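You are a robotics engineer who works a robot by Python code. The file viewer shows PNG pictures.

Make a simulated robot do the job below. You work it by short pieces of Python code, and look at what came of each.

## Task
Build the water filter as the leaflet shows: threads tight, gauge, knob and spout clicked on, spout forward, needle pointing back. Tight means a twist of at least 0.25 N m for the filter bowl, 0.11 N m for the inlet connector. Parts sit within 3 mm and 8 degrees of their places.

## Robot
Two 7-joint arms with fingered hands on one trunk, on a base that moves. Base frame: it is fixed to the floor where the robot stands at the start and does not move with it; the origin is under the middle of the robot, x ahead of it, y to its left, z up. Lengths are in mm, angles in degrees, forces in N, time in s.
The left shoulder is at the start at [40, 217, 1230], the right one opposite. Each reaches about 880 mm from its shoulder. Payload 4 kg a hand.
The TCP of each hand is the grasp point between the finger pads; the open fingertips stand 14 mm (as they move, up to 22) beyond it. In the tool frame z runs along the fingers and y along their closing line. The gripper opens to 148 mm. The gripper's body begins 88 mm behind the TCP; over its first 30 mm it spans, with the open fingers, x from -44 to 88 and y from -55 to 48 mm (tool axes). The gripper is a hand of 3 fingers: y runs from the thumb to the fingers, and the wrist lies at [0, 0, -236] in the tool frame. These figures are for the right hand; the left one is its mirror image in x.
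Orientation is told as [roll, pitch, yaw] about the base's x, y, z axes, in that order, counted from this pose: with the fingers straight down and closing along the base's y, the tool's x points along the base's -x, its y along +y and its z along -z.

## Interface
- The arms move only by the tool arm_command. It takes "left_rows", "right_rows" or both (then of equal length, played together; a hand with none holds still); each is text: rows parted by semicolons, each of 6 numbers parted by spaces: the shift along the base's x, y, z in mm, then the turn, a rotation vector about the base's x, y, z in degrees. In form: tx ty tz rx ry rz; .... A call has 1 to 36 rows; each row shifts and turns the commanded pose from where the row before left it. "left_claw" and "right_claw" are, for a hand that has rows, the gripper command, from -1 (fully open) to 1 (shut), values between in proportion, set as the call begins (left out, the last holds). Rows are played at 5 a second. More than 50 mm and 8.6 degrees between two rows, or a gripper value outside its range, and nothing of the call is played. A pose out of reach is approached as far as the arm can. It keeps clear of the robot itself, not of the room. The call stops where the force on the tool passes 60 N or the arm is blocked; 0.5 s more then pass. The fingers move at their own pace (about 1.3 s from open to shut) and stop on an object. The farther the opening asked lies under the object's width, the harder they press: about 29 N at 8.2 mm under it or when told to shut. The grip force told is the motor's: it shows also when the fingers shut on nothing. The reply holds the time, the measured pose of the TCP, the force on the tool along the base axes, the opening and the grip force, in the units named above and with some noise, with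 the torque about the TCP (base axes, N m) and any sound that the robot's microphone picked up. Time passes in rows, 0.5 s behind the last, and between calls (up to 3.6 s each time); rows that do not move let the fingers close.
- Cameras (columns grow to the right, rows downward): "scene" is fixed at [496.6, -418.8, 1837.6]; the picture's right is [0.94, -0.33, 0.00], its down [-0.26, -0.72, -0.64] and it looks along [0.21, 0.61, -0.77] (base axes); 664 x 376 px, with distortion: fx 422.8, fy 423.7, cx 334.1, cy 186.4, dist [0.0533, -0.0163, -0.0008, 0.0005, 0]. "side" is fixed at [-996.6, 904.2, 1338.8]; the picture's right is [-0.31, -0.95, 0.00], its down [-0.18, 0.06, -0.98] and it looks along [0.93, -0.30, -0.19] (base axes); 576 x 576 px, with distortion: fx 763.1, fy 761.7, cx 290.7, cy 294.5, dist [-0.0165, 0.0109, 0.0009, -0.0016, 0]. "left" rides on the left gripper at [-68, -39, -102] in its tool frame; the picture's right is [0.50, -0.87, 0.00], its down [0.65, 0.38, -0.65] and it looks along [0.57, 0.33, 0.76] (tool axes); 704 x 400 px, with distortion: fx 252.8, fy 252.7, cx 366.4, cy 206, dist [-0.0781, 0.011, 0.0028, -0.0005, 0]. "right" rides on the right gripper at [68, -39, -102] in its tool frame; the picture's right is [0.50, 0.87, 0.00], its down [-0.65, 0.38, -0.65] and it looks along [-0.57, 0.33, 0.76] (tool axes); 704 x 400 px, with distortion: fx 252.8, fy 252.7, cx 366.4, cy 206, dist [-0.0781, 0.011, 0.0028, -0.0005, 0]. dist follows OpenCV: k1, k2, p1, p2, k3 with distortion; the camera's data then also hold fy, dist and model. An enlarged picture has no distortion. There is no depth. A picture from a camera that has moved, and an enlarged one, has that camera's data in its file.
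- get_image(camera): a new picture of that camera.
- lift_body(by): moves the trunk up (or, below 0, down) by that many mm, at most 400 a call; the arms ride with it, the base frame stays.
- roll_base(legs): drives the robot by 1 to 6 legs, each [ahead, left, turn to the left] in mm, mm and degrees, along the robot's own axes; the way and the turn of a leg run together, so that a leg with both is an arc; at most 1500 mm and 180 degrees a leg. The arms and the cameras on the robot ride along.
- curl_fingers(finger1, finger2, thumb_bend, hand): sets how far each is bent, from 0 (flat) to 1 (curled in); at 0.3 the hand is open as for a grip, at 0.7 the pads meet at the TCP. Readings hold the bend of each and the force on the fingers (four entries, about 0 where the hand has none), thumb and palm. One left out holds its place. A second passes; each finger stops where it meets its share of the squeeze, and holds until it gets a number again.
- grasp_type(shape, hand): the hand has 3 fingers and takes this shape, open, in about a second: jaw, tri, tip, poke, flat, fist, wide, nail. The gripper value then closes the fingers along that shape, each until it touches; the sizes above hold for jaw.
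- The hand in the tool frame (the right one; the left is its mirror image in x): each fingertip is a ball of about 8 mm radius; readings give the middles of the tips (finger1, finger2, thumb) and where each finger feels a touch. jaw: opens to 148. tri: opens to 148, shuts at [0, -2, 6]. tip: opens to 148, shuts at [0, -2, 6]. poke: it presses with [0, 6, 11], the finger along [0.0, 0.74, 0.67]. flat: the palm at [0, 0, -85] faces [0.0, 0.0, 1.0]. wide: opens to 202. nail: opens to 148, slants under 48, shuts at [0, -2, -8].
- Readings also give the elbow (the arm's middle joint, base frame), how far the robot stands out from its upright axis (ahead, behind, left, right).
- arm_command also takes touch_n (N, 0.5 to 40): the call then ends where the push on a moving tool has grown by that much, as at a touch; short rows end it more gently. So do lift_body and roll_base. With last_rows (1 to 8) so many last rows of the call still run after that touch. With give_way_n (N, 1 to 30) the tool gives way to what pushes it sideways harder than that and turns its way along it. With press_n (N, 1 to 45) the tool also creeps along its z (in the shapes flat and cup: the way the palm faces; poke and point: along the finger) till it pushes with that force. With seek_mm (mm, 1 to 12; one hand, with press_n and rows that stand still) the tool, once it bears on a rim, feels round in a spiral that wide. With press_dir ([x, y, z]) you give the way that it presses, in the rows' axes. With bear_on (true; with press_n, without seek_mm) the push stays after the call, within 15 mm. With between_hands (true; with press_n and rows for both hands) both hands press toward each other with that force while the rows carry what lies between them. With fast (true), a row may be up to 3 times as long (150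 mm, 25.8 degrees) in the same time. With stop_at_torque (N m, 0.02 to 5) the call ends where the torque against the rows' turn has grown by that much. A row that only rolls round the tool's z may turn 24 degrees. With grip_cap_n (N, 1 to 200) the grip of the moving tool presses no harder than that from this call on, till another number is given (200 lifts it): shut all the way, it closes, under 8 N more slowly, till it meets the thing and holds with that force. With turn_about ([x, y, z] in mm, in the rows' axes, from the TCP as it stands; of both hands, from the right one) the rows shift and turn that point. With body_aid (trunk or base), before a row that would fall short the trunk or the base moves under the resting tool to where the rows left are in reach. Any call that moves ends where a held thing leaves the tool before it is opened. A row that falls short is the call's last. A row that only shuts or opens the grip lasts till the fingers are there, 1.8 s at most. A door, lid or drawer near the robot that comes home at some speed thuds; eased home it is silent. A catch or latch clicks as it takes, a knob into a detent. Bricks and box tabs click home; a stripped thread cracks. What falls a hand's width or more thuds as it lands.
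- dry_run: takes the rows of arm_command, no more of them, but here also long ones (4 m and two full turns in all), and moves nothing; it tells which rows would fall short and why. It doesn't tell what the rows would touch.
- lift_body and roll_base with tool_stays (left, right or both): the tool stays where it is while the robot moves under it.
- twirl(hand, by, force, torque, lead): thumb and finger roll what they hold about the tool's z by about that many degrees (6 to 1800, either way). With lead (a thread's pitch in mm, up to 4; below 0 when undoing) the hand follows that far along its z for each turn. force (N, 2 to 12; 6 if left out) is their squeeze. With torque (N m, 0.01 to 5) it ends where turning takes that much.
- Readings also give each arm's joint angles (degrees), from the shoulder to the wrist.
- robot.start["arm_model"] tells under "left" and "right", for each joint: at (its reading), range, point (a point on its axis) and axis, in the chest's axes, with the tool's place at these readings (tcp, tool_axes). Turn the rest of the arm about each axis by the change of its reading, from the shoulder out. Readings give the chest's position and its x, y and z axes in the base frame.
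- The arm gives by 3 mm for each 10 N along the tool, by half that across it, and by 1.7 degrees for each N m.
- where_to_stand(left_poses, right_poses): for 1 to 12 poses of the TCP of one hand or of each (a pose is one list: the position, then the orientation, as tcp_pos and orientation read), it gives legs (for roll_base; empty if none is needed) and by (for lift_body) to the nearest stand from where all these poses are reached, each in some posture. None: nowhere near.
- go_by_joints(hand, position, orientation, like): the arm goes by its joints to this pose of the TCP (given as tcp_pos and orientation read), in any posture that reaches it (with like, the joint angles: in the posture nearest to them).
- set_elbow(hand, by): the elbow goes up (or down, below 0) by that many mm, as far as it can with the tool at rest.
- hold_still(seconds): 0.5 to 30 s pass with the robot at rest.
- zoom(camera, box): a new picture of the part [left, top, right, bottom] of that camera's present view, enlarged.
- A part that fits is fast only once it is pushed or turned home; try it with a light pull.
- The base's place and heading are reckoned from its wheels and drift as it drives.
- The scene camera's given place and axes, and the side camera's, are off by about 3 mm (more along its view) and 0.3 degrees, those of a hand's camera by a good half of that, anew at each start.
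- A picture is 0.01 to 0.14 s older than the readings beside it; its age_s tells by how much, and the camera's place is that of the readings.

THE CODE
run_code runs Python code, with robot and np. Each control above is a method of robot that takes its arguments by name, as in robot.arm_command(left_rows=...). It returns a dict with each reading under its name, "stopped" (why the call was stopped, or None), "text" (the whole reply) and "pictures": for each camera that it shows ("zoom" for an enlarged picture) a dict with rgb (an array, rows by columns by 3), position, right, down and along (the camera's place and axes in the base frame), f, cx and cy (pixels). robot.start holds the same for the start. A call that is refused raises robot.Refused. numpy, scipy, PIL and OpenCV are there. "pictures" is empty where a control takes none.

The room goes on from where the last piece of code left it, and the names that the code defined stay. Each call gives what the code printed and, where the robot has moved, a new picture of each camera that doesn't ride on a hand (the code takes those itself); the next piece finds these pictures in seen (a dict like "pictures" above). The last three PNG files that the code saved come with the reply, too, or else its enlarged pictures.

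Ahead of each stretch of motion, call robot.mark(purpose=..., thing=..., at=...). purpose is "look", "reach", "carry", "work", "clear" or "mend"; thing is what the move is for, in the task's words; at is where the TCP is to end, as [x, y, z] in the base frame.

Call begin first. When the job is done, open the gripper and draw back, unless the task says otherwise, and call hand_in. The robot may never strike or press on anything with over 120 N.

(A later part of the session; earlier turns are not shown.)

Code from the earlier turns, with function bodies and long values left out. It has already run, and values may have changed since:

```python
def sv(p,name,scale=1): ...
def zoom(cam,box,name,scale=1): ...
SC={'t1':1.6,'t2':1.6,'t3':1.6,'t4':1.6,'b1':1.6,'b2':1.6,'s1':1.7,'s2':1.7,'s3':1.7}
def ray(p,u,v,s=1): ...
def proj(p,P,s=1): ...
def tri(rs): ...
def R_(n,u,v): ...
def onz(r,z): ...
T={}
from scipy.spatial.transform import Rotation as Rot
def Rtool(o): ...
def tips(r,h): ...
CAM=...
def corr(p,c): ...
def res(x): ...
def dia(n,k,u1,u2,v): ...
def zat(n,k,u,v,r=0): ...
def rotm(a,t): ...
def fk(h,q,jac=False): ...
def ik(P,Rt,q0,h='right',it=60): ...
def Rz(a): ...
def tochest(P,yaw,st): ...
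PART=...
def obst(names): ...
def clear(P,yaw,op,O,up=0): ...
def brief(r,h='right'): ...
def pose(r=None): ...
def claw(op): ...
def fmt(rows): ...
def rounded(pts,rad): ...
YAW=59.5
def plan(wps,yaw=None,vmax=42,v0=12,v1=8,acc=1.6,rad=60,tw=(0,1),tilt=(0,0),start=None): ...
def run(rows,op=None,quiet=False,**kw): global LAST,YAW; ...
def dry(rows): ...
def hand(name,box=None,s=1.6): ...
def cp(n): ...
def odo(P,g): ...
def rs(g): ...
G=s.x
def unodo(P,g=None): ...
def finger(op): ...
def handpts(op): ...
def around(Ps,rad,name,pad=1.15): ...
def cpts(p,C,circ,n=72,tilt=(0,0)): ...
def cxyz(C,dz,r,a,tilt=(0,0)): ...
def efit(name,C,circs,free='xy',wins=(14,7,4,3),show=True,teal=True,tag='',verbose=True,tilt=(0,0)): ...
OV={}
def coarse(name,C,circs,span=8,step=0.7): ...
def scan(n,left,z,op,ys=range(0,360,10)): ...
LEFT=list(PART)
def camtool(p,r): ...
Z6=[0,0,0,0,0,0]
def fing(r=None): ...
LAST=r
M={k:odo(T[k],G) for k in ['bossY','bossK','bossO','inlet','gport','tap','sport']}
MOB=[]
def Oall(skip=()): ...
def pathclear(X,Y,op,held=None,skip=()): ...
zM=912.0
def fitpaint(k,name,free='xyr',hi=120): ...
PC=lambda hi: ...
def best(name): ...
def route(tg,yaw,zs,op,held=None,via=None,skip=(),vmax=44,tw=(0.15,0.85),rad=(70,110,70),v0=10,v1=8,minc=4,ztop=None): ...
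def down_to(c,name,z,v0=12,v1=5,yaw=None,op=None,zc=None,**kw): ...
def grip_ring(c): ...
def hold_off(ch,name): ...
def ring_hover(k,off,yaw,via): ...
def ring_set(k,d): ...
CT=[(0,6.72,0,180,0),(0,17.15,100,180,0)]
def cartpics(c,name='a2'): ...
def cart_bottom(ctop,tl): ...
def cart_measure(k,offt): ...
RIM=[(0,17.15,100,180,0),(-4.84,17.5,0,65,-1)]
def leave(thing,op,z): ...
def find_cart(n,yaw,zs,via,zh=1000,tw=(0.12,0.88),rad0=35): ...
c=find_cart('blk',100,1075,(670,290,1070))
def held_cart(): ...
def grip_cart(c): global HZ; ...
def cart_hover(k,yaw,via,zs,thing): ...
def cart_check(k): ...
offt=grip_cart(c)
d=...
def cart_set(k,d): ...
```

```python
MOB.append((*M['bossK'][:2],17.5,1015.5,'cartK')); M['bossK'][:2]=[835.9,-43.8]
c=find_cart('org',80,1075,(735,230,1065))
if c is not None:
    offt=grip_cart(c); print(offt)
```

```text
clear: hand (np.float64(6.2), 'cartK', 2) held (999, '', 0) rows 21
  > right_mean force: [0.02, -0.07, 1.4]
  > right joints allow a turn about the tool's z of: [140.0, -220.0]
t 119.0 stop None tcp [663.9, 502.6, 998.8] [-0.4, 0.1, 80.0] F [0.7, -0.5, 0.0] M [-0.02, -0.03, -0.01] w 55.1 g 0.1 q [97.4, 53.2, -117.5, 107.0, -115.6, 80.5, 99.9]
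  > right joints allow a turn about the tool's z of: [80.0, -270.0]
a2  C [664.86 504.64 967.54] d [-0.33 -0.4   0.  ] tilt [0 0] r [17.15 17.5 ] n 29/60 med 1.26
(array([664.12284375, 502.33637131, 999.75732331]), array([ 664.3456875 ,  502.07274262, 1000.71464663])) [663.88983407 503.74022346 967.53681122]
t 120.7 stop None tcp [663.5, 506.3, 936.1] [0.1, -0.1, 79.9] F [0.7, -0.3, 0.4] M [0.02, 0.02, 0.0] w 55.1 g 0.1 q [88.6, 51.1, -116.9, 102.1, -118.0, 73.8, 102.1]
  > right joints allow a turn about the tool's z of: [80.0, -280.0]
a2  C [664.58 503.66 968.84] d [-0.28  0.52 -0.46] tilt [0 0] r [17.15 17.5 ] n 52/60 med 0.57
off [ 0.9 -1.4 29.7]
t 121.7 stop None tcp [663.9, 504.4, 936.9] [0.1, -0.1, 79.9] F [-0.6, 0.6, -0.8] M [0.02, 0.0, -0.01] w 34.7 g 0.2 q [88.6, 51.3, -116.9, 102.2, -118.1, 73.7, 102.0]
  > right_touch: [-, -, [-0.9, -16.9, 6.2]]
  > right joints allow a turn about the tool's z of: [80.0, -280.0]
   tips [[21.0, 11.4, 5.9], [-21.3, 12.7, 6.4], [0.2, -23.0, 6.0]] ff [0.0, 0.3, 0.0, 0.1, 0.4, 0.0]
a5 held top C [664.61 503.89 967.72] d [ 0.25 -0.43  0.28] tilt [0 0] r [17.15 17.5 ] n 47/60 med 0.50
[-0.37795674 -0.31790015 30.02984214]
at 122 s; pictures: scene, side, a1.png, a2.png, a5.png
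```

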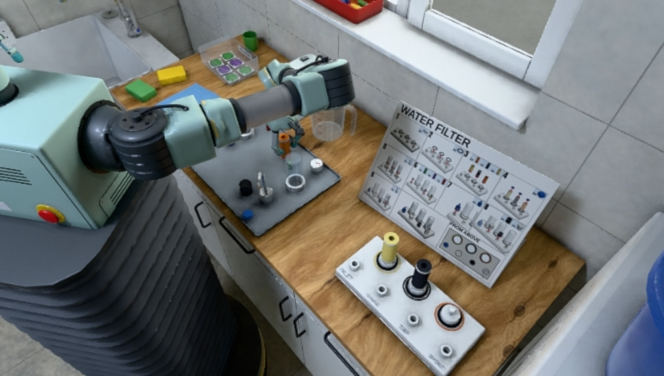

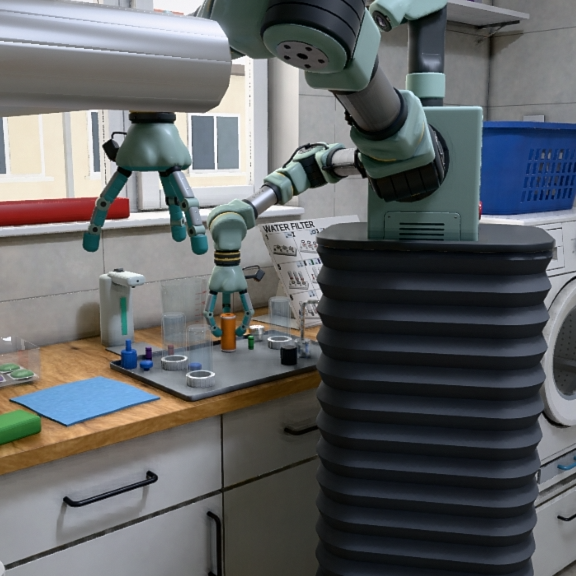

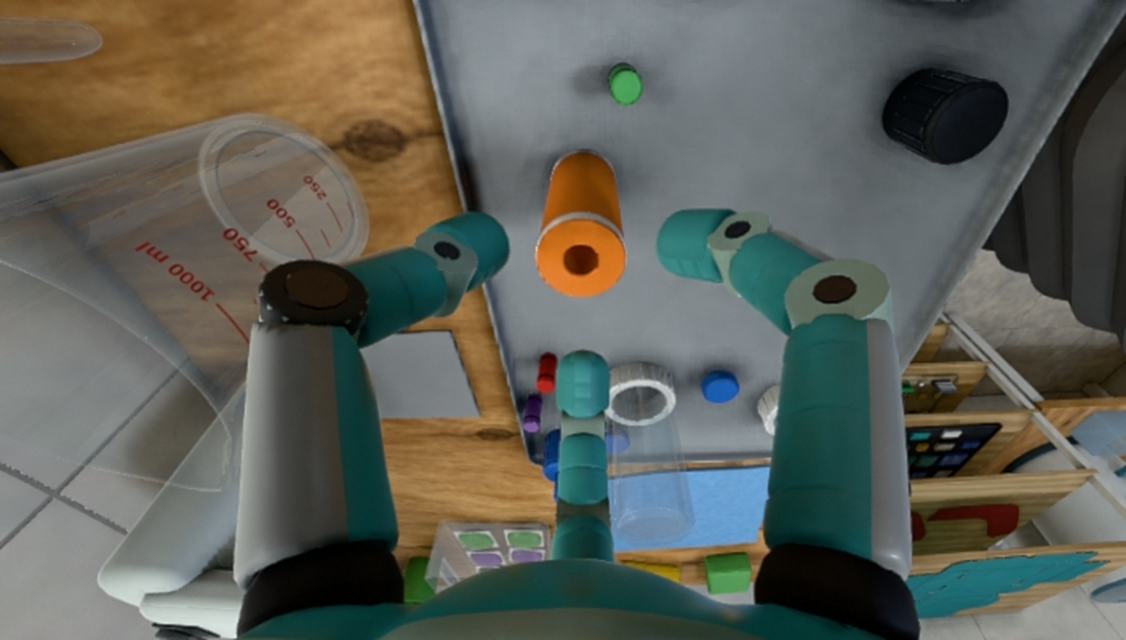

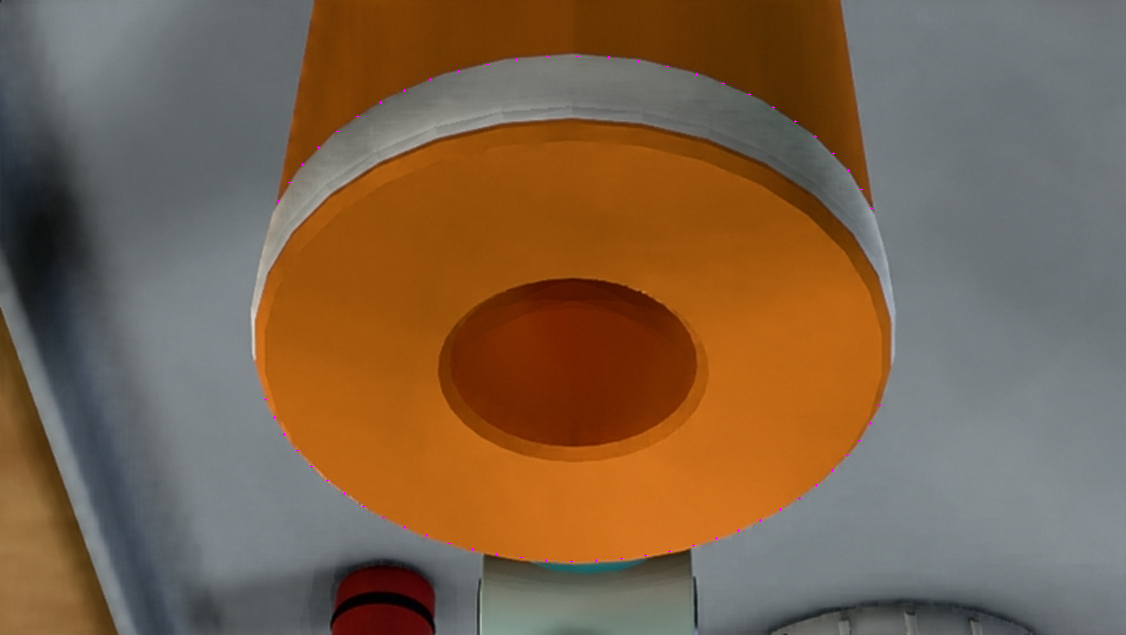

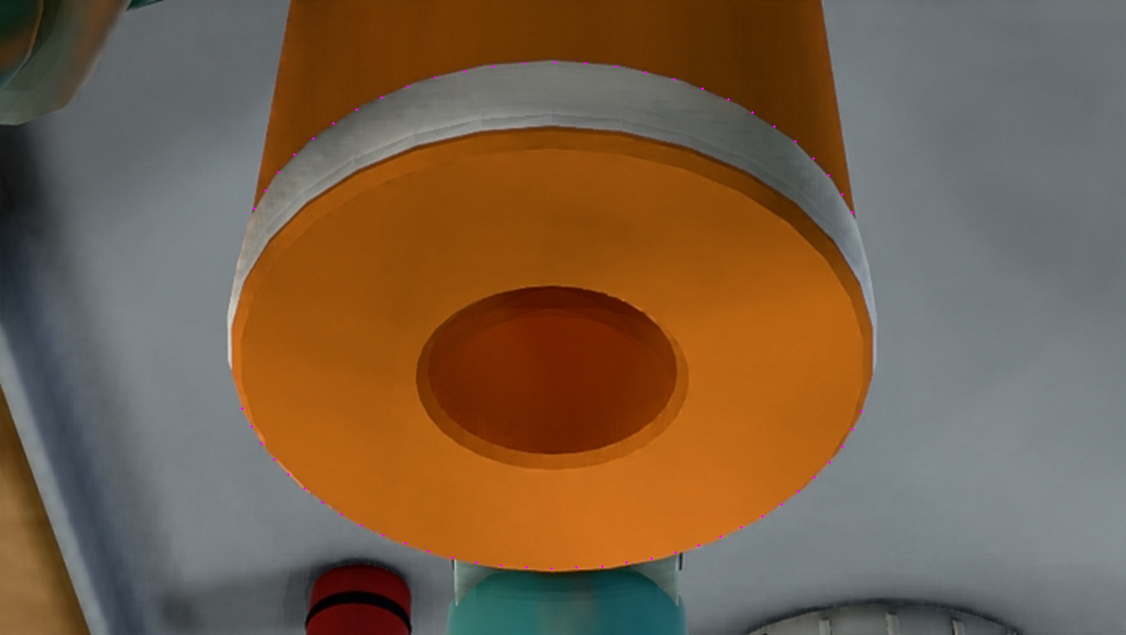

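```python
r=run([Z6],op=0,grip_cap_n=18); fing(); offt=hold_off(held_cart(),'a5'); print(offt); HZ=offt[2]
if r['right_grip_force']>12:
    LEFT.remove('org'); d=cart_hover('bossO',35,[735,130,1094],1092,'orange cartridge')
```

```text
t 122.4 stop None tcp [664.0, 504.4, 936.6] [0.1, -0.1, 79.9] F [0.4, 0.0, 1.3] M [0.01, -0.03, 0.01] w 30.3 g 18.0 q [88.5, 51.3, -116.9, 102.2, -118.1, 73.7, 102.1]
  > right_mean force: [-0.05, -0.09, 0.33]
  > right_touch: [[13.9, 8.2, 4.7], [-14.9, 9.5, 4.9], [-0.4, -17.0, 5.5]]
  > right joints allow a turn about the tool's z of: [80.0, -280.0]
   tips [[19.6, 10.3, 5.2], [-19.0, 11.1, 5.7], [0.0, -21.5, 4.7]] ff [14.5, 14.9, 0.0, 0.0, 14.7, 0.0]
a5 held top C [664.79 503.98 968.14] d [ 0.32 -0.84  0.9 ] tilt [0 0] r [17.15 17.5 ] n 42/60 med 0.57
[-0.2800473  -0.37822063 30.6512002 ]
clear: hand (np.float64(28.4), 'green', 0) held (np.float64(25.0), 'cartK', 20) rows 27
t 129.1 stop None tcp [872.9, -130.6, 1006.9] [0.1, 0.3, 35.0] F [-0.6, 0.2, -2.0] M [-0.03, -0.05, -0.01] w 30.3 g 18.2 q [114.4, 118.2, -105.3, 56.7, -137.8, 108.5, 19.8]
  > right_touch: [[12.9, 8.8, 5.4], [-14.7, 8.1, 5.2], [0.2, -17.0, 4.9]]
  > right joints allow a turn about the tool's z of: [160.0, -200.0]
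   tips [[18.7, 10.9, 4.5], [-19.0, 11.1, 5.7], [0.0, -21.5, 4.7]] ff [13.6, 16.6, 0.0, 0.1, 15.6, 0.0]
a5 held top C [ 873.89 -131.35 1037.05] d [-0.05  0.14 -0.22] tilt [0 0] r [17.15 17.5 ] n 36/60 med 0.51
a4 bossO C [ 872.5  -131.42  910.56] d [-0.1   0.58 -1.44] tilt [0 0] r [33.4  29.45] n 74/74 med 0.25
a4  C [ 872.34 -131.48  958.55] d [-1.55 -0.13  0.  ] tilt [0 0] r [17.1] n 28/31 med 0.24
top-paint [1.400e+00 1.000e-01 1.265e+02] bottom-paint [-0.2 -0.1 42.5]
at 129 s; pictures: scene, side, a5.png, a4.png
```

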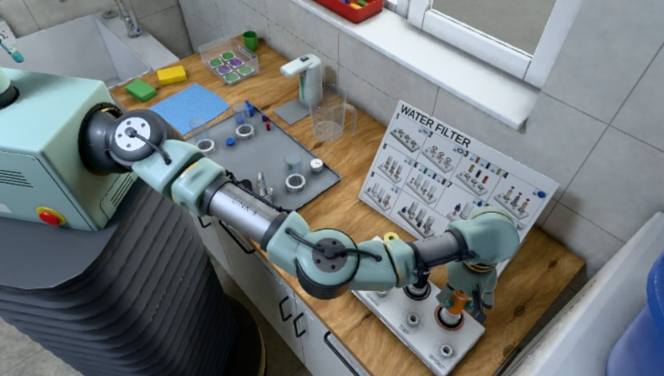

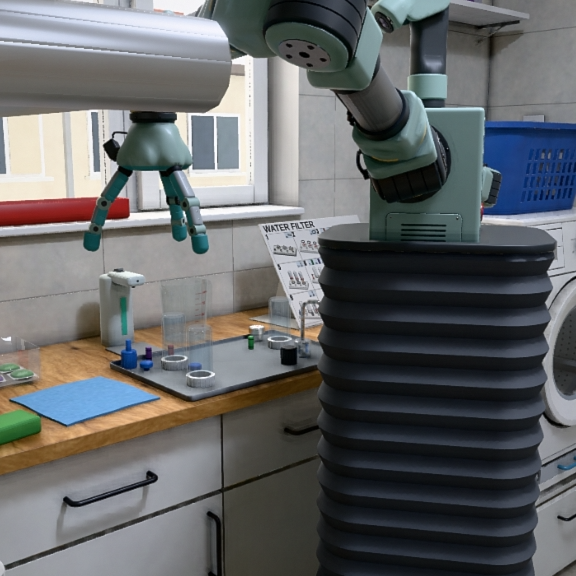

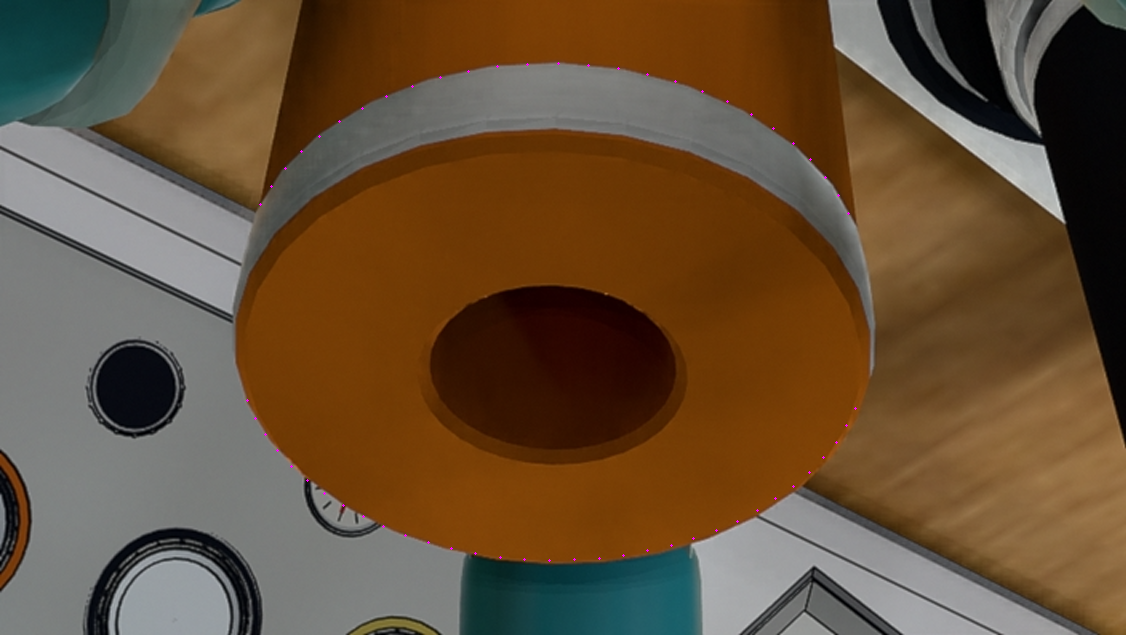

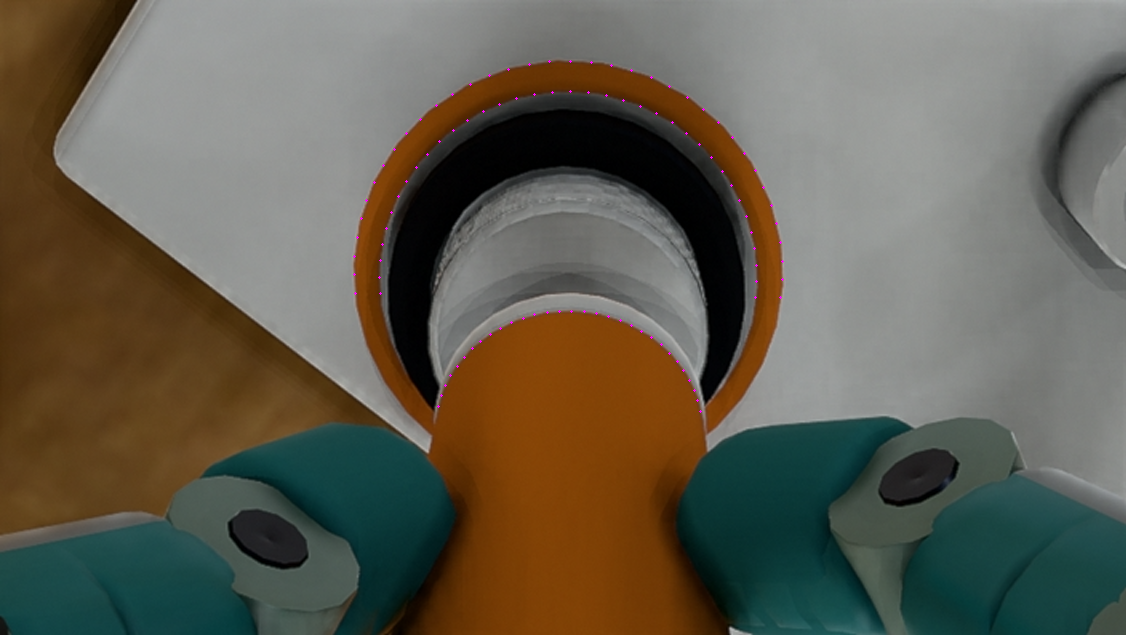

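```python
d2=cart_set('bossO',[0.1,0.0,d[2]])
for n in ['cap1','cap2','cap3']: scan(n,LEFT,903,38,range(20,330,6))
```

```text
t 132.1 stop stopped in row 11 (right hand): the force on the tool changed by as much as was asked; the commanded pose now lies on the row's line, as far along as the tool got tcp [874.5, -129.8, 982.9] [0.0, 0.2, 35.0] F [-0.9, 0.1, 2.7] M [-0.02, -0.01, -0.02] w 30.8 g 17.8 q [118.3, 118.2, -110.3, 54.5, -136.5, 104.8, 20.6]
  > right_touch: [[13.9, 8.5, 5.4], [-15.2, 7.8, 5.0], [0.0, -17.1, 4.7]]
  > right joints allow a turn about the tool's z of: [160.0, -200.0]
  > stopped in row 11 (right hand): the force on the tool changed by as much as was asked; the commanded pose now lies on the row's line, as far along as the tool got
   tips [[18.0, 10.3, 5.3], [-19.0, 11.1, 5.7], [0.0, -21.5, 4.7]] ff [14.8, 18.0, 0.1, 0.0, 16.6, 0.0]
a5 held top C [ 873.53 -129.96 1015.58] d [-0.36 -0.52  0.57] tilt [0 0] r [17.15 17.5 ] n 40/60 med 0.55
a4 bossO C [ 872.17 -129.98  911.86] d [ 0.27 -0.08 -0.14] tilt [0 0] r [33.4  29.45] n 74/74 med 0.25
a4  C [ 872.83 -129.79  937.08] d [-0.71  0.17  0.  ] tilt [0 0] r [17.1] n 30/31 med 0.16
top-paint [  1.4   0.  103.7] bottom-paint [ 0.7  0.2 19.7]
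cap1    20:-15bow2 26:-13bow1 32:-12bow1 38:-10bow1 44:-6bow1 50:-1bow1 56:0bow2 62:0bow2 68:0bow2 74:1bow2 80:2bow2 86:-1bow2 92:-7bow2 98:-12bow2 104:-17bow2 110:-22bow2 116:-26bow2 122:-27bow2 128:-25bow2 134:-20bow2 140:-15bow2 146:-13bow1 152:-12bow1 158:-10bow1 164:-7bow2 170:-8bow2 176:-8bow2 182:-8bow2 188:-8bow2 194:-8bow2 200:-6bow2 206:-3bow2 212:-7bow2 218:-12bow2 224:-17bow2 230:-22bow2 236:-26bow2 242:-27bow2 248:-25bow2 254:-20bow2 260:-15bow2 266:-13bow1 272:-12bow1 278:-10bow1 284:-6bow1 290:-1bow1 296:0bow2 302:-5bow1 308:-8bow1 314:-8bow1 320:-8bow1 326:-8bow1
cap2    20:-19bow2 26:-14conn 32:-9conn 38:-5conn 44:-5bow2 50:-8bow2 56:-8bow2 62:-8bow2 68:-8bow2 74:-8bow2 80:-7bow2 86:-4bow2 92:-5bow2 98:-11bow2 104:-16bow2 110:-21bow2 116:-26bow2 122:-29bow2 128:-28bow2 134:-24bow2 140:-19bow2 146:-14conn 152:-9conn 158:-5conn 164:-1conn 170:-1bow2 176:-1bow2 182:-2bow2 188:-2bow2 194:-1bow2 200:0bow2 206:0bow2 212:-5bow2 218:-11bow2 224:-16bow2 230:-21bow2 236:-26bow2 242:-29bow2 248:-28bow2 254:-24bow2 260:-19bow2 266:-14conn 272:-9conn 278:-5conn 284:-1conn 290:-1bow2 296:-1bow2 302:-2bow2 308:-2bow2 314:-1bow2 320:0bow2 326:0bow2
cap3    20:3spoe 26:2spoe 32:1spoe 38:1spoe 44:1spoe 50:2spoe 56:3spoe 62:3spoe 68:2spoe 74:0spoe 80:-3spoe 86:-6spoe 92:-9spoe 98:-13spoe 104:-11spoe 110:-13spoe 116:-10spoe 122:-8spoe 128:-3spoe 134:2spoe 140:3spoe 146:2spoe 152:1spoe 158:-1spoe 164:-4spoe 170:-8spoe 176:-13spoe 182:-15spoe 188:-16spoe 194:-9spoe 200:-3spoe 206:-6spoe 212:-9spoe 218:-13spoe 224:-11spoe 230:-13spoe 236:-10spoe 242:-8spoe 248:-3spoe 254:2spoe 260:3spoe 266:2spoe 272:1spoe 278:1spoe 284:1spoe 290:2spoe 296:3spoe 302:3spoe 308:2spoe 314:0spoe 320:-3spoe 326:-6spoe
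at 132 s; pictures: scene, side, a5.png, a4.png
```

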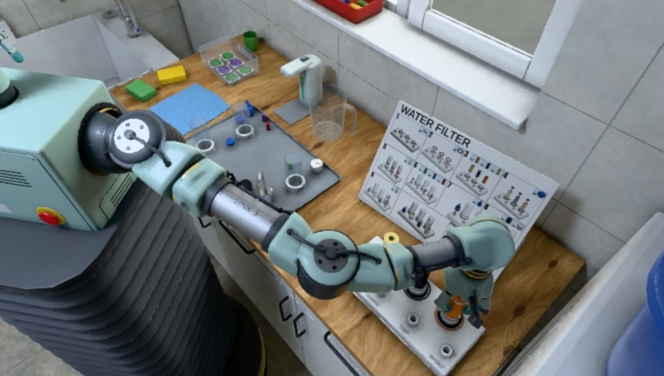

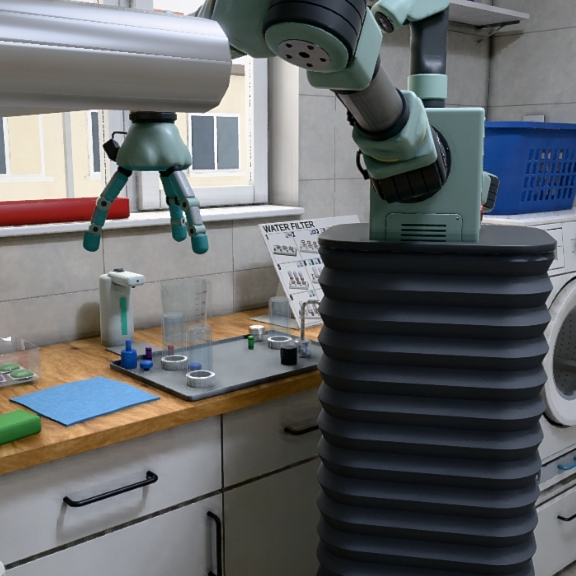

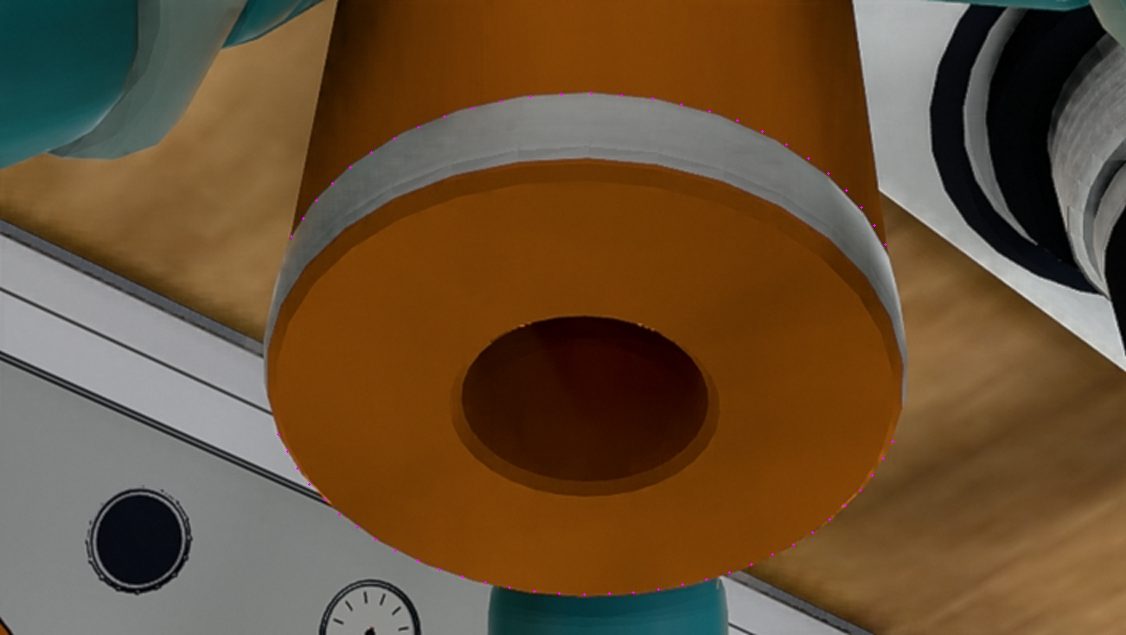

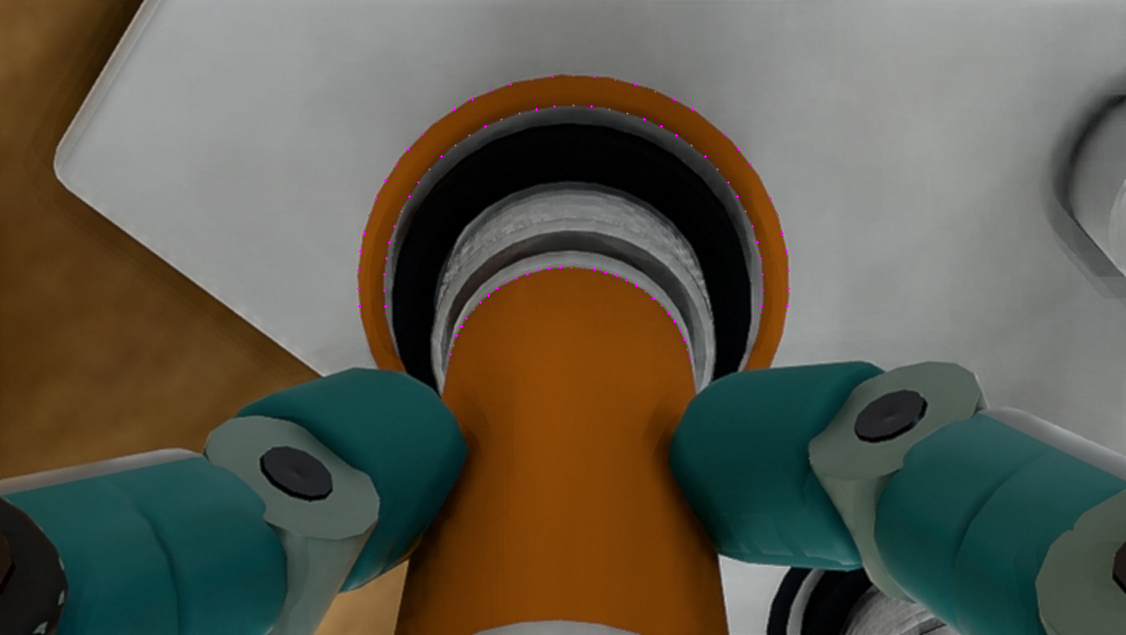

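```python
zoom('side',[85,100,225,240],'p1',1.7); SC['p1']=1.7; CAM['p1']='side'
zoom('scene',[420,255,530,335],'p2',1.6); SC['p2']=1.6; CAM['p2']='scene'
zoom('scene',[0,0,110,75],'p3',1.6); SC['p3']=1.6; CAM['p3']='scene'
print(LAST['left_tcp_pos'],LAST['left_orientation'])
```

```text
[5.2, 760.5, 1226.2] [0.1, 0.1, 59.5]
at 132 s; pictures: p1.png, p2.png, p3.png
```

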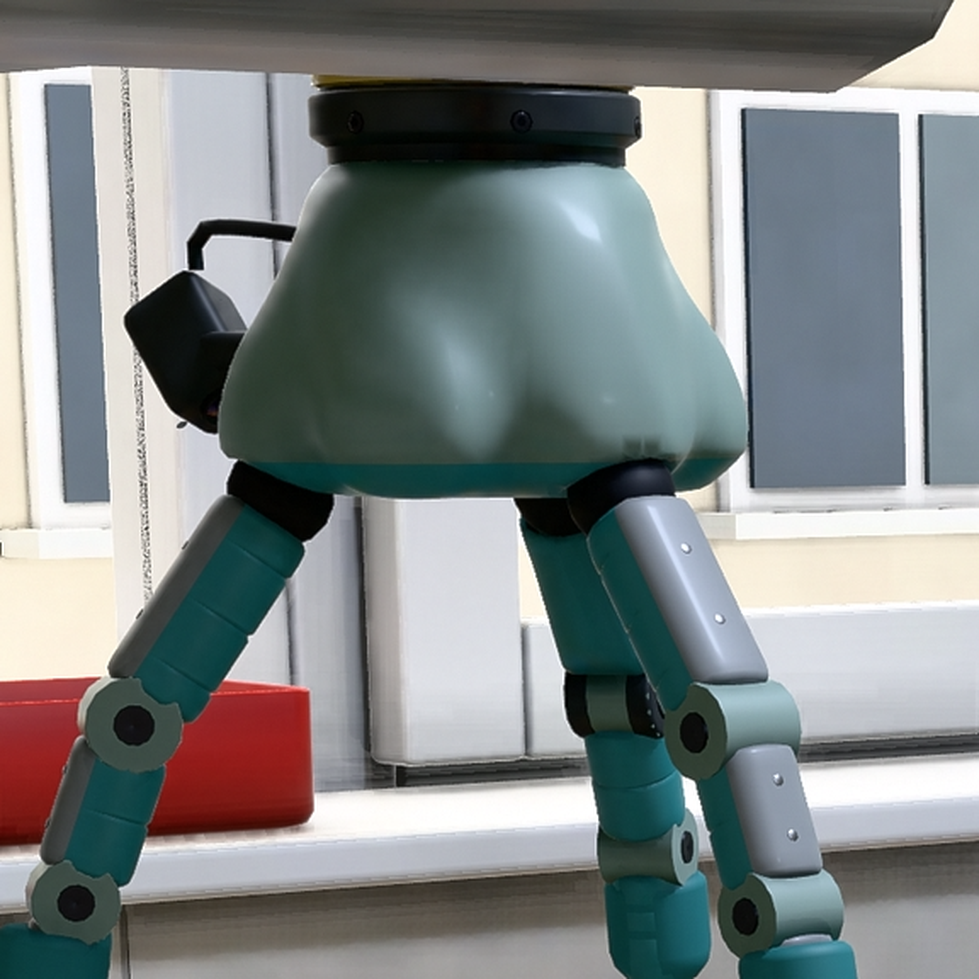

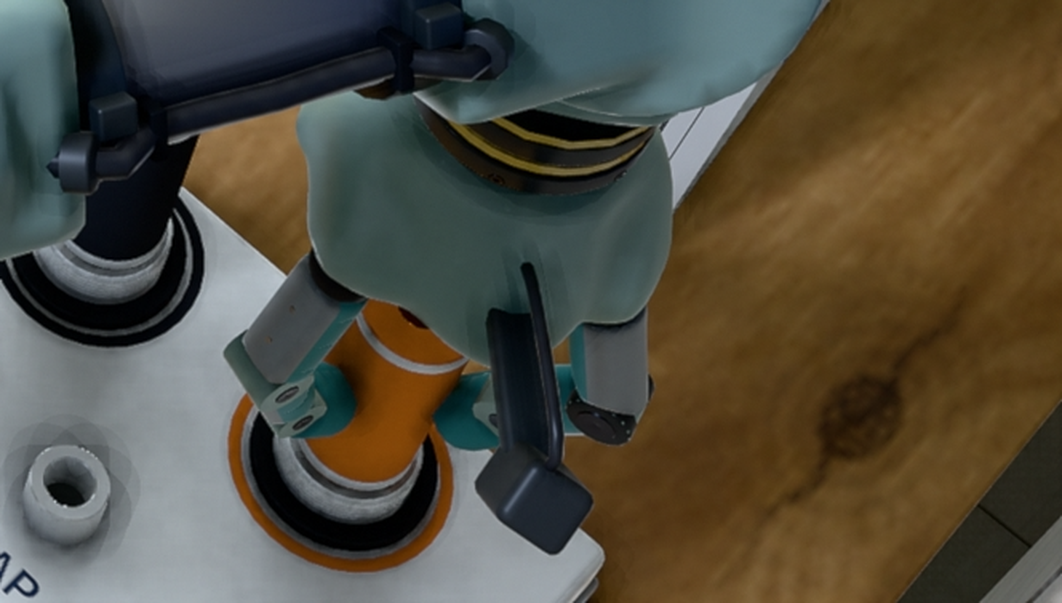

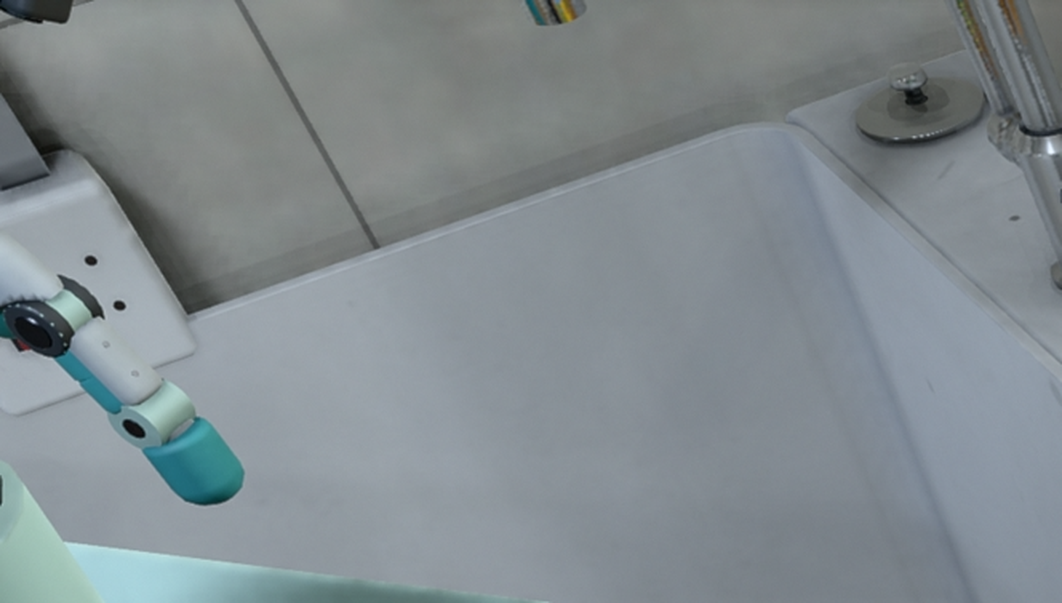

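```python
_HP={}
def handpts(op):
    op=round(op)
    if op in _HP: return _HP[op]
    b,j2,j3,tp=finger(op); S=[]
    prof=[(*tp,10),(*(tp+j3)/2,10),(*j3,10)]+[(*(j3+(j2-j3)*t),9.5) for t in (.33,.66)]+[(*j2,11.5)]+[(*(j2+(b-j2)*t),10) for t in (.25,.5,.75,1)]
    for ang in (30,150,270):
        for r,z,s in prof: S.append((r*np.cos(np.radians(ang)),r*np.sin(np.radians(ang)),-z,s))
    for ang in range(30,390,60):
        for r,z,s in [(38,-98,12.5),(32,-112,13),(25,-128,13)]: S.append((r*np.cos(np.radians(ang)),r*np.sin(np.radians(ang)),-z,s))
    for ang in range(0,360,60): S.append((31*np.cos(np.radians(ang)),31*np.sin(np.radians(ang)),98,12.5))
    for r,z,s in [(0,-120,35),(86,-109,18),(60,-110,9)]: S.append((r*np.cos(np.radians(210)),r*np.sin(np.radians(210)),-z,s))
    _HP[op]=np.array(S); return _HP[op]
TILT=np.zeros(2)
def Rt_(tl): return Rot.from_rotvec(np.radians([tl[0],tl[1],0])).as_matrix()
def clear(P,yaw,op,O,tl=None):
    S=handpts(op); W=S[:,:3]@(Rt_(TILT if tl is None else tl)@Rz(yaw)).T+P; A=np.array([o[:4] for o in O],float)
    dr=np.hypot(W[:,0,None]-A[:,0],W[:,1,None]-A[:,1])-A[:,2]; dz=W[:,2,None]-A[:,3]
    d=(np.where(dz<=0,dr,np.hypot(np.maximum(dr,0),dz))-S[:,3,None]).min(0); j=d.argmin(); return d[j],O[j][4]
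def search(n,left,op=37,ys=range(30,300,3),mags=(0,4,6,8,10,12)):
    O=obst([k for k in left if k!=n])
    for mag in mags:
        res=[]
        for dirn in (range(0,360,10) if mag else [0]):
            tl=mag*np.array([-np.sin(np.radians(dirn)),np.cos(np.radians(dirn))])   # top of the hand leans toward dirn
            for y in ys:
                Rr=Rt_(tl)@Rz(y); tp=np.array([[22*np.cos(a),22*np.sin(a),-6] for a in np.radians([30,150,270])])@Rr.T
                mid=(tp[:,2].max()+tp[:,2].min())/2; P=np.r_[PART[n][0]-tp[:,:2].mean(0),898-mid]
                d,w=clear(P,y,op,O,tl); res.append((round(d,1),y,dirn,w,round(np.ptp(tp[:,2]),1)))
        res.sort(reverse=True); out=[]
        for x in res:
            if all(abs(x[1]-o[1])>40 for o in out): out.append(x)
            if len(out)==3: break
        print(n,mag,[(float(a),b,c,d,float(e)) for a,b,c,d,e in out])
for n in ['cap1','cap2','cap3']: search(n,LEFT)
```

```text
cap1 0 [(-5.9, 207, 0, 'bowl2', 0.0), (-5.9, 87, 0, 'bowl2', 0.0), (-8.1, 282, 0, 'bowl2', 0.0)]
cap1 4 [(-0.8, 207, 250, 'bowl2', 2.5), (-0.8, 87, 250, 'bowl2', 2.5), (-3.1, 288, 240, 'bowl2', 2.6)]
cap1 6 [(-0.1, 207, 260, 'bowl2', 4.0), (-0.1, 87, 260, 'bowl2', 4.0), (-0.4, 291, 240, 'bowl2', 3.9)]
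cap1 8 [(1.8, 207, 260, 'bowl1', 5.3), (1.8, 87, 260, 'bowl1', 5.3), (1.1, 291, 260, 'bowl1', 4.6)]
cap1 10 [(3.5, 54, 260, 'bowl2', 5.9), (2.9, 291, 270, 'bowl1', 6.2), (2.8, 207, 260, 'bowl1', 6.6)]
cap1 12 [(5.7, 51, 270, 'bowl1', 7.4), (4.3, 291, 280, 'bowl2', 7.8), (4.1, 207, 260, 'bowl2', 7.9)]
cap2 0 [(-7.8, 279, 0, 'bowl2', 0.0), (-7.8, 159, 0, 'bowl2', 0.0), (-7.8, 39, 0, 'bowl2', 0.0)]
cap2 4 [(-0.7, 207, 80, 'bowl2', 2.6), (-0.7, 87, 80, 'bowl2', 2.6), (-1.8, 282, 130, 'bowl2', 2.3)]
cap2 6 [(2.1, 207, 100, 'bowl2', 3.9), (2.1, 87, 100, 'bowl2', 3.9), (0.6, 285, 120, 'conn', 3.8)]
cap2 8 [(5.0, 204, 90, 'bowl2', 5.3), (5.0, 84, 90, 'bowl2', 5.3), (2.8, 291, 100, 'bowl2', 5.2)]
cap2 10 [(7.3, 201, 80, 'bowl2', 6.6), (7.0, 81, 90, 'conn', 6.5), (5.6, 294, 110, 'bowl2', 6.6)]
cap2 12 [(9.9, 195, 90, 'bowl2', 7.7), (9.9, 75, 90, 'bowl2', 7.7), (7.7, 297, 120, 'conn', 7.9)]
cap3 0 [(-3.5, 297, 0, 'spouttube', 0.0), (-3.5, 57, 0, 'spouttube', 0.0), (-3.8, 198, 0, 'spouttube', 0.0)]
cap3 4 [(3.0, 60, 190, 'spouttube', 2.6), (2.8, 258, 190, 'spouttube', 2.6), (2.8, 138, 190, 'spouttube', 2.6)]
cap3 6 [(6.3, 63, 200, 'spouttube', 3.8), (6.2, 258, 200, 'spouttube', 4.0), (6.2, 138, 200, 'spouttube', 4.0)]
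cap3 8 [(9.9, 63, 190, 'spouttube', 5.3), (9.8, 258, 200, 'spouttube', 5.3), (9.8, 138, 200, 'spouttube', 5.3)]
cap3 10 [(13.0, 297, 170, 'spouttube', 6.6), (13.0, 60, 180, 'spouttube', 6.6), (12.7, 141, 210, 'spouttube', 6.5)]
cap3 12 [(15.5, 294, 160, 'spouttube', 7.7), (15.5, 54, 160, 'spouttube', 7.7), (15.1, 144, 220, 'spouttube', 7.6)]
at 132 s; pictures: none, as the robot has not moved
```

```python
def obst(names):
    O=[]
    for n in names:
        x,y=PART[n][0]
        if n.startswith('bowl'): O+=[(x,y,25.2,994,n),(x,y,23,997,n),(x,y,21,999.5,n),(x,y,28.5,903.5,n)]
        elif n=='conn': O+=[(x,y,17,920,n),(x,y,6,943,n)]
        else: O.append((x,y,PART[n][1],PART[n][2],n))
    if 'spout' in names:
        for t in np.linspace(0,1,7):
            p=T['spout base']*(1-t)+T['spout end']*t; O.append((p[0],p[1],4.6,1016 if 0.2<t<0.8 else 1010,'spouttube'))
    return O+[(725,690,25,1075,'dispenser'),(760,705,30,1075,'dispenser'),(800,720,45,1075,'dispenser'),(820,571,62,1040,'jug')]
for n in ['cap1','cap2']: search(n,LEFT,op=36,mags=(4,6,8),ys=range(40,220,2))
```

```text
cap1 4 [(1.8, 206, 250, 'bowl1', 2.6), (1.8, 86, 250, 'bowl1', 2.6), (-2.4, 164, 300, 'bowl2', 2.6)]
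cap1 6 [(3.0, 176, 230, 'bowl2', 4.0), (3.0, 56, 230, 'bowl2', 4.0), (-6.7, 218, 270, 'bowl2', 3.9)]
cap1 8 [(4.8, 54, 250, 'bowl2', 5.1), (3.4, 204, 260, 'bowl1', 5.3), (-0.5, 162, 300, 'bowl2', 5.0)]
cap2 4 [(2.4, 206, 90, 'bowl2', 2.7), (2.4, 86, 90, 'bowl2', 2.7), (-0.1, 164, 150, 'conn', 2.6)]
cap2 6 [(4.5, 202, 90, 'bowl2', 3.9), (4.5, 82, 90, 'bowl2', 3.9), (-2.5, 160, 150, 'bowl2', 3.9)]
cap2 8 [(7.0, 200, 100, 'bowl2', 5.0), (6.8, 80, 100, 'bowl2', 5.0), (-3.6, 158, 140, 'bowl2', 5.0)]
at 132 s; pictures: none, as the robot has not moved
```

```python
def lean(mag,dirn): return mag*np.array([-np.sin(np.radians(dirn)),np.cos(np.radians(dirn))])
def plan(wps,yaw=None,vmax=42,v0=12,v1=8,acc=1.6,rad=60,tw=(0,1),tilt=None,start=None):
    P,R=pose() if start is None else start; tilt=TILT if tilt is None else tilt
    y0=YAW+((R.as_euler('xyz',degrees=True)[2]-YAW+180)%360-180)
    for _ in range(3): y0+=np.degrees((R*Rot.from_euler('z',-y0,degrees=True)).as_rotvec()[2])
    yaw=y0 if yaw is None else yaw
    pts,d=rounded([P]+list(wps),rad); L=d[-1]
    T0=np.degrees((R*Rot.from_euler('z',-y0,degrees=True)).as_rotvec()[:2]); T1=np.array(tilt,float); turn=np.hypot(abs(yaw-y0),np.linalg.norm(T1-T0))
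    for n in range(1,200):
        i=np.arange(n); s=np.minimum(np.minimum(v0*acc**i,v1*acc**(n-1-i)),vmax).astype(float)
        if s.sum()>=L:
            s*=L/s.sum(); c=np.r_[0,np.cumsum(s)]; f=np.clip((c/L-tw[0])/(tw[1]-tw[0]),0,1); f=0.6*f+0.4*f*f*(3-2*f)
            if np.abs(np.diff(f)).max()*turn<=8.2: break
    X=np.stack([np.interp(c,d,pts[:,k]) for k in range(3)],1); TL=T0+(T1-T0)*f[:,None]; Y=y0+(yaw-y0)*f
    Rs=[Rot.from_matrix(Rt_(t)@Rz(y)) for t,y in zip(TL,Y)]
    rows=[np.r_[X[j+1]-X[j],np.degrees((Rs[j+1]*Rs[j].inv()).as_rotvec())] for j in range(n)]
    plan.TL=TL; return rows,X,Y
def pathclear(X,Y,op,held=None,skip=()):
    O=Oall(skip); best=(999,'',0); bh=(999,'',0); TL=plan.TL
    for i in range(len(X)-1):
        for t in (0.34,0.67,1):
            P=X[i]*(1-t)+X[i+1]*t; y=Y[i]*(1-t)+Y[i+1]*t; o=op(i+t) if callable(op) else op; d,n=clear(P,y,o,O,TL[i]*(1-t)+TL[i+1]*t)
            if d<best[0]: best=(round(float(d),1),n,i)
            if held:
                for x,yy,r,top,n in O:
                    dr=np.hypot(P[0]-x,P[1]-yy)-r-held[0]; dz=P[2]-held[1]-top; d=np.hypot(max(dr,0),max(dz,0)) if max(dr,dz)>0 else max(dr,dz)
                    if d<bh[0]: bh=(round(float(d),1),n,i)
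    print('clear: hand',best,'held',bh,'rows',len(X)-1); return min(best[0],bh[0])
def way(wps,yaw,op,tilt=(0,0),held=None,skip=(),minc=3,**kw):
    k=dict(vmax=44,v0=10,v1=8,acc=1.5,tw=(0.15,0.85)); k.update(kw)
    rows,X,Y=plan(wps,yaw=yaw,tilt=tilt,**k); ok=pathclear(X,Y,op,held,skip)>minc
    t=robot.dry_run(right_rows=fmt(rows))['text'] if len(rows)<=36 else 'too many rows'
    if not t.startswith('every'): print(t); ok=False
    way.rows=rows; return rows if ok else None
def release(thing,op):
    P=pose()[0]; robot.mark(purpose='clear',thing=thing,at=[float(P[0]),float(P[1]),float(P[2])]); return run([Z6],op=op,quiet=True)
MOB.append((*M['bossO'][:2],17.5,1015.5,'cartO')); M['bossO'][:2]=[872.3,-130.7]
CAP=[(0,13,0,180,0)]
def pin(n,z): return odo(np.r_[PART[n][0],z],G)+[1,1.2,0]
tg=pin('cap1',902); TL=lean(7,240)
release('orange cartridge',52)
P=pose()[0]
rows=way([[P[0],P[1],1072],[720,190,1068],[tg[0],tg[1],1052],[tg[0],tg[1],985]],55,lambda i:52 if i<6 else 37,TL,rad=[35,110,40])
if rows:
    robot.mark(purpose='reach',thing='first cartridge cap',at=[float(tg[0]),float(tg[1]),904])
    print(np.round(np.cumsum([x[2] for x in rows[:8]])))
```

```text
> right_mean force: [-0.46, 0.05, 0.97]
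  > right joints allow a turn about the tool's z of: [160.0, -200.0]
clear: hand (5.6, 'cartO', 2) held (999, '', 0) rows 27
[10. 24. 46. 78. 89. 89. 89. 88.]
at 133 s; pictures: scene, side
```

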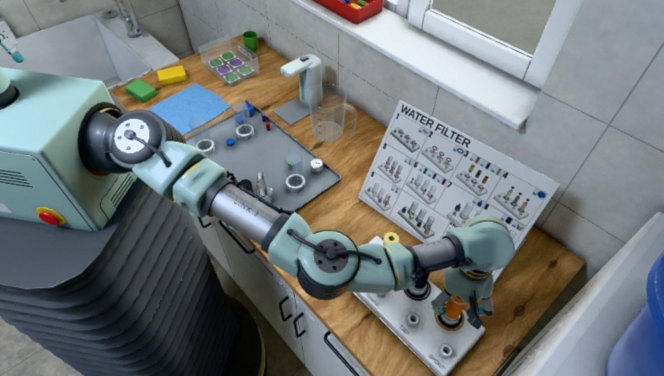

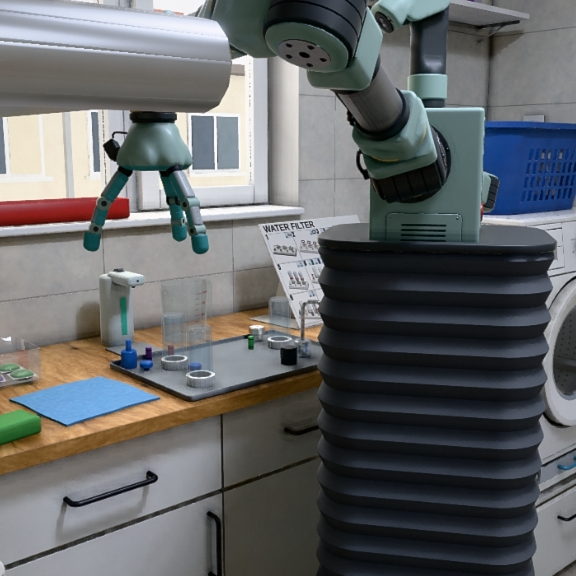

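```python
rows=way([[P[0],P[1],1072],[720,190,1068],[tg[0],tg[1],1052],[tg[0],tg[1],995]],55,52,TL,rad=[35,110,40])
COL=[(0,28.2,110,180,0),(0,21.2,0,180,0)]
if rows:
    r=run(rows); TILT=TL; hand('a1'); around(tg,20,'a2'); OV.clear()
    CAP=[(-1,14,100,180,0),(-9.3,14,0,80,0)]
    c=efit('a2',coarse('a2',tg,CAP,5),CAP,'xyr',wins=(6,4,3)); print(best('a2'),tg)
    zoom('side',[130,270,270,410],'a3',1.7)
```

```text
clear: hand (5.6, 'cartO', 2) held (999, '', 0) rows 27
t 139.9 stop None tcp [513.4, 612.2, 994.4] [0.5, -7.0, 55.0] F [-0.6, 0.3, 0.3] M [-0.01, 0.0, -0.04] w 53.2 g 0.0 q [91.9, 30.0, -110.6, 108.9, -126.4, 82.6, 152.7]
  > right joints allow a turn about the tool's z of: [50.0, -340.0]
a2  C [513.42 612.59 901.54] d [ 0.16 -0.21  0.  ] tilt [0 0] r [13.88 13.78] n 53/66 med 0.38
(array([513.59468483, 611.63112664, 994.83520634]), array([513.78936966, 611.06225328, 995.27041268])) [514.05362289 612.19821143 901.53681122]
at 140 s; pictures: scene, side, a1.png, a2.png, a3.png
```

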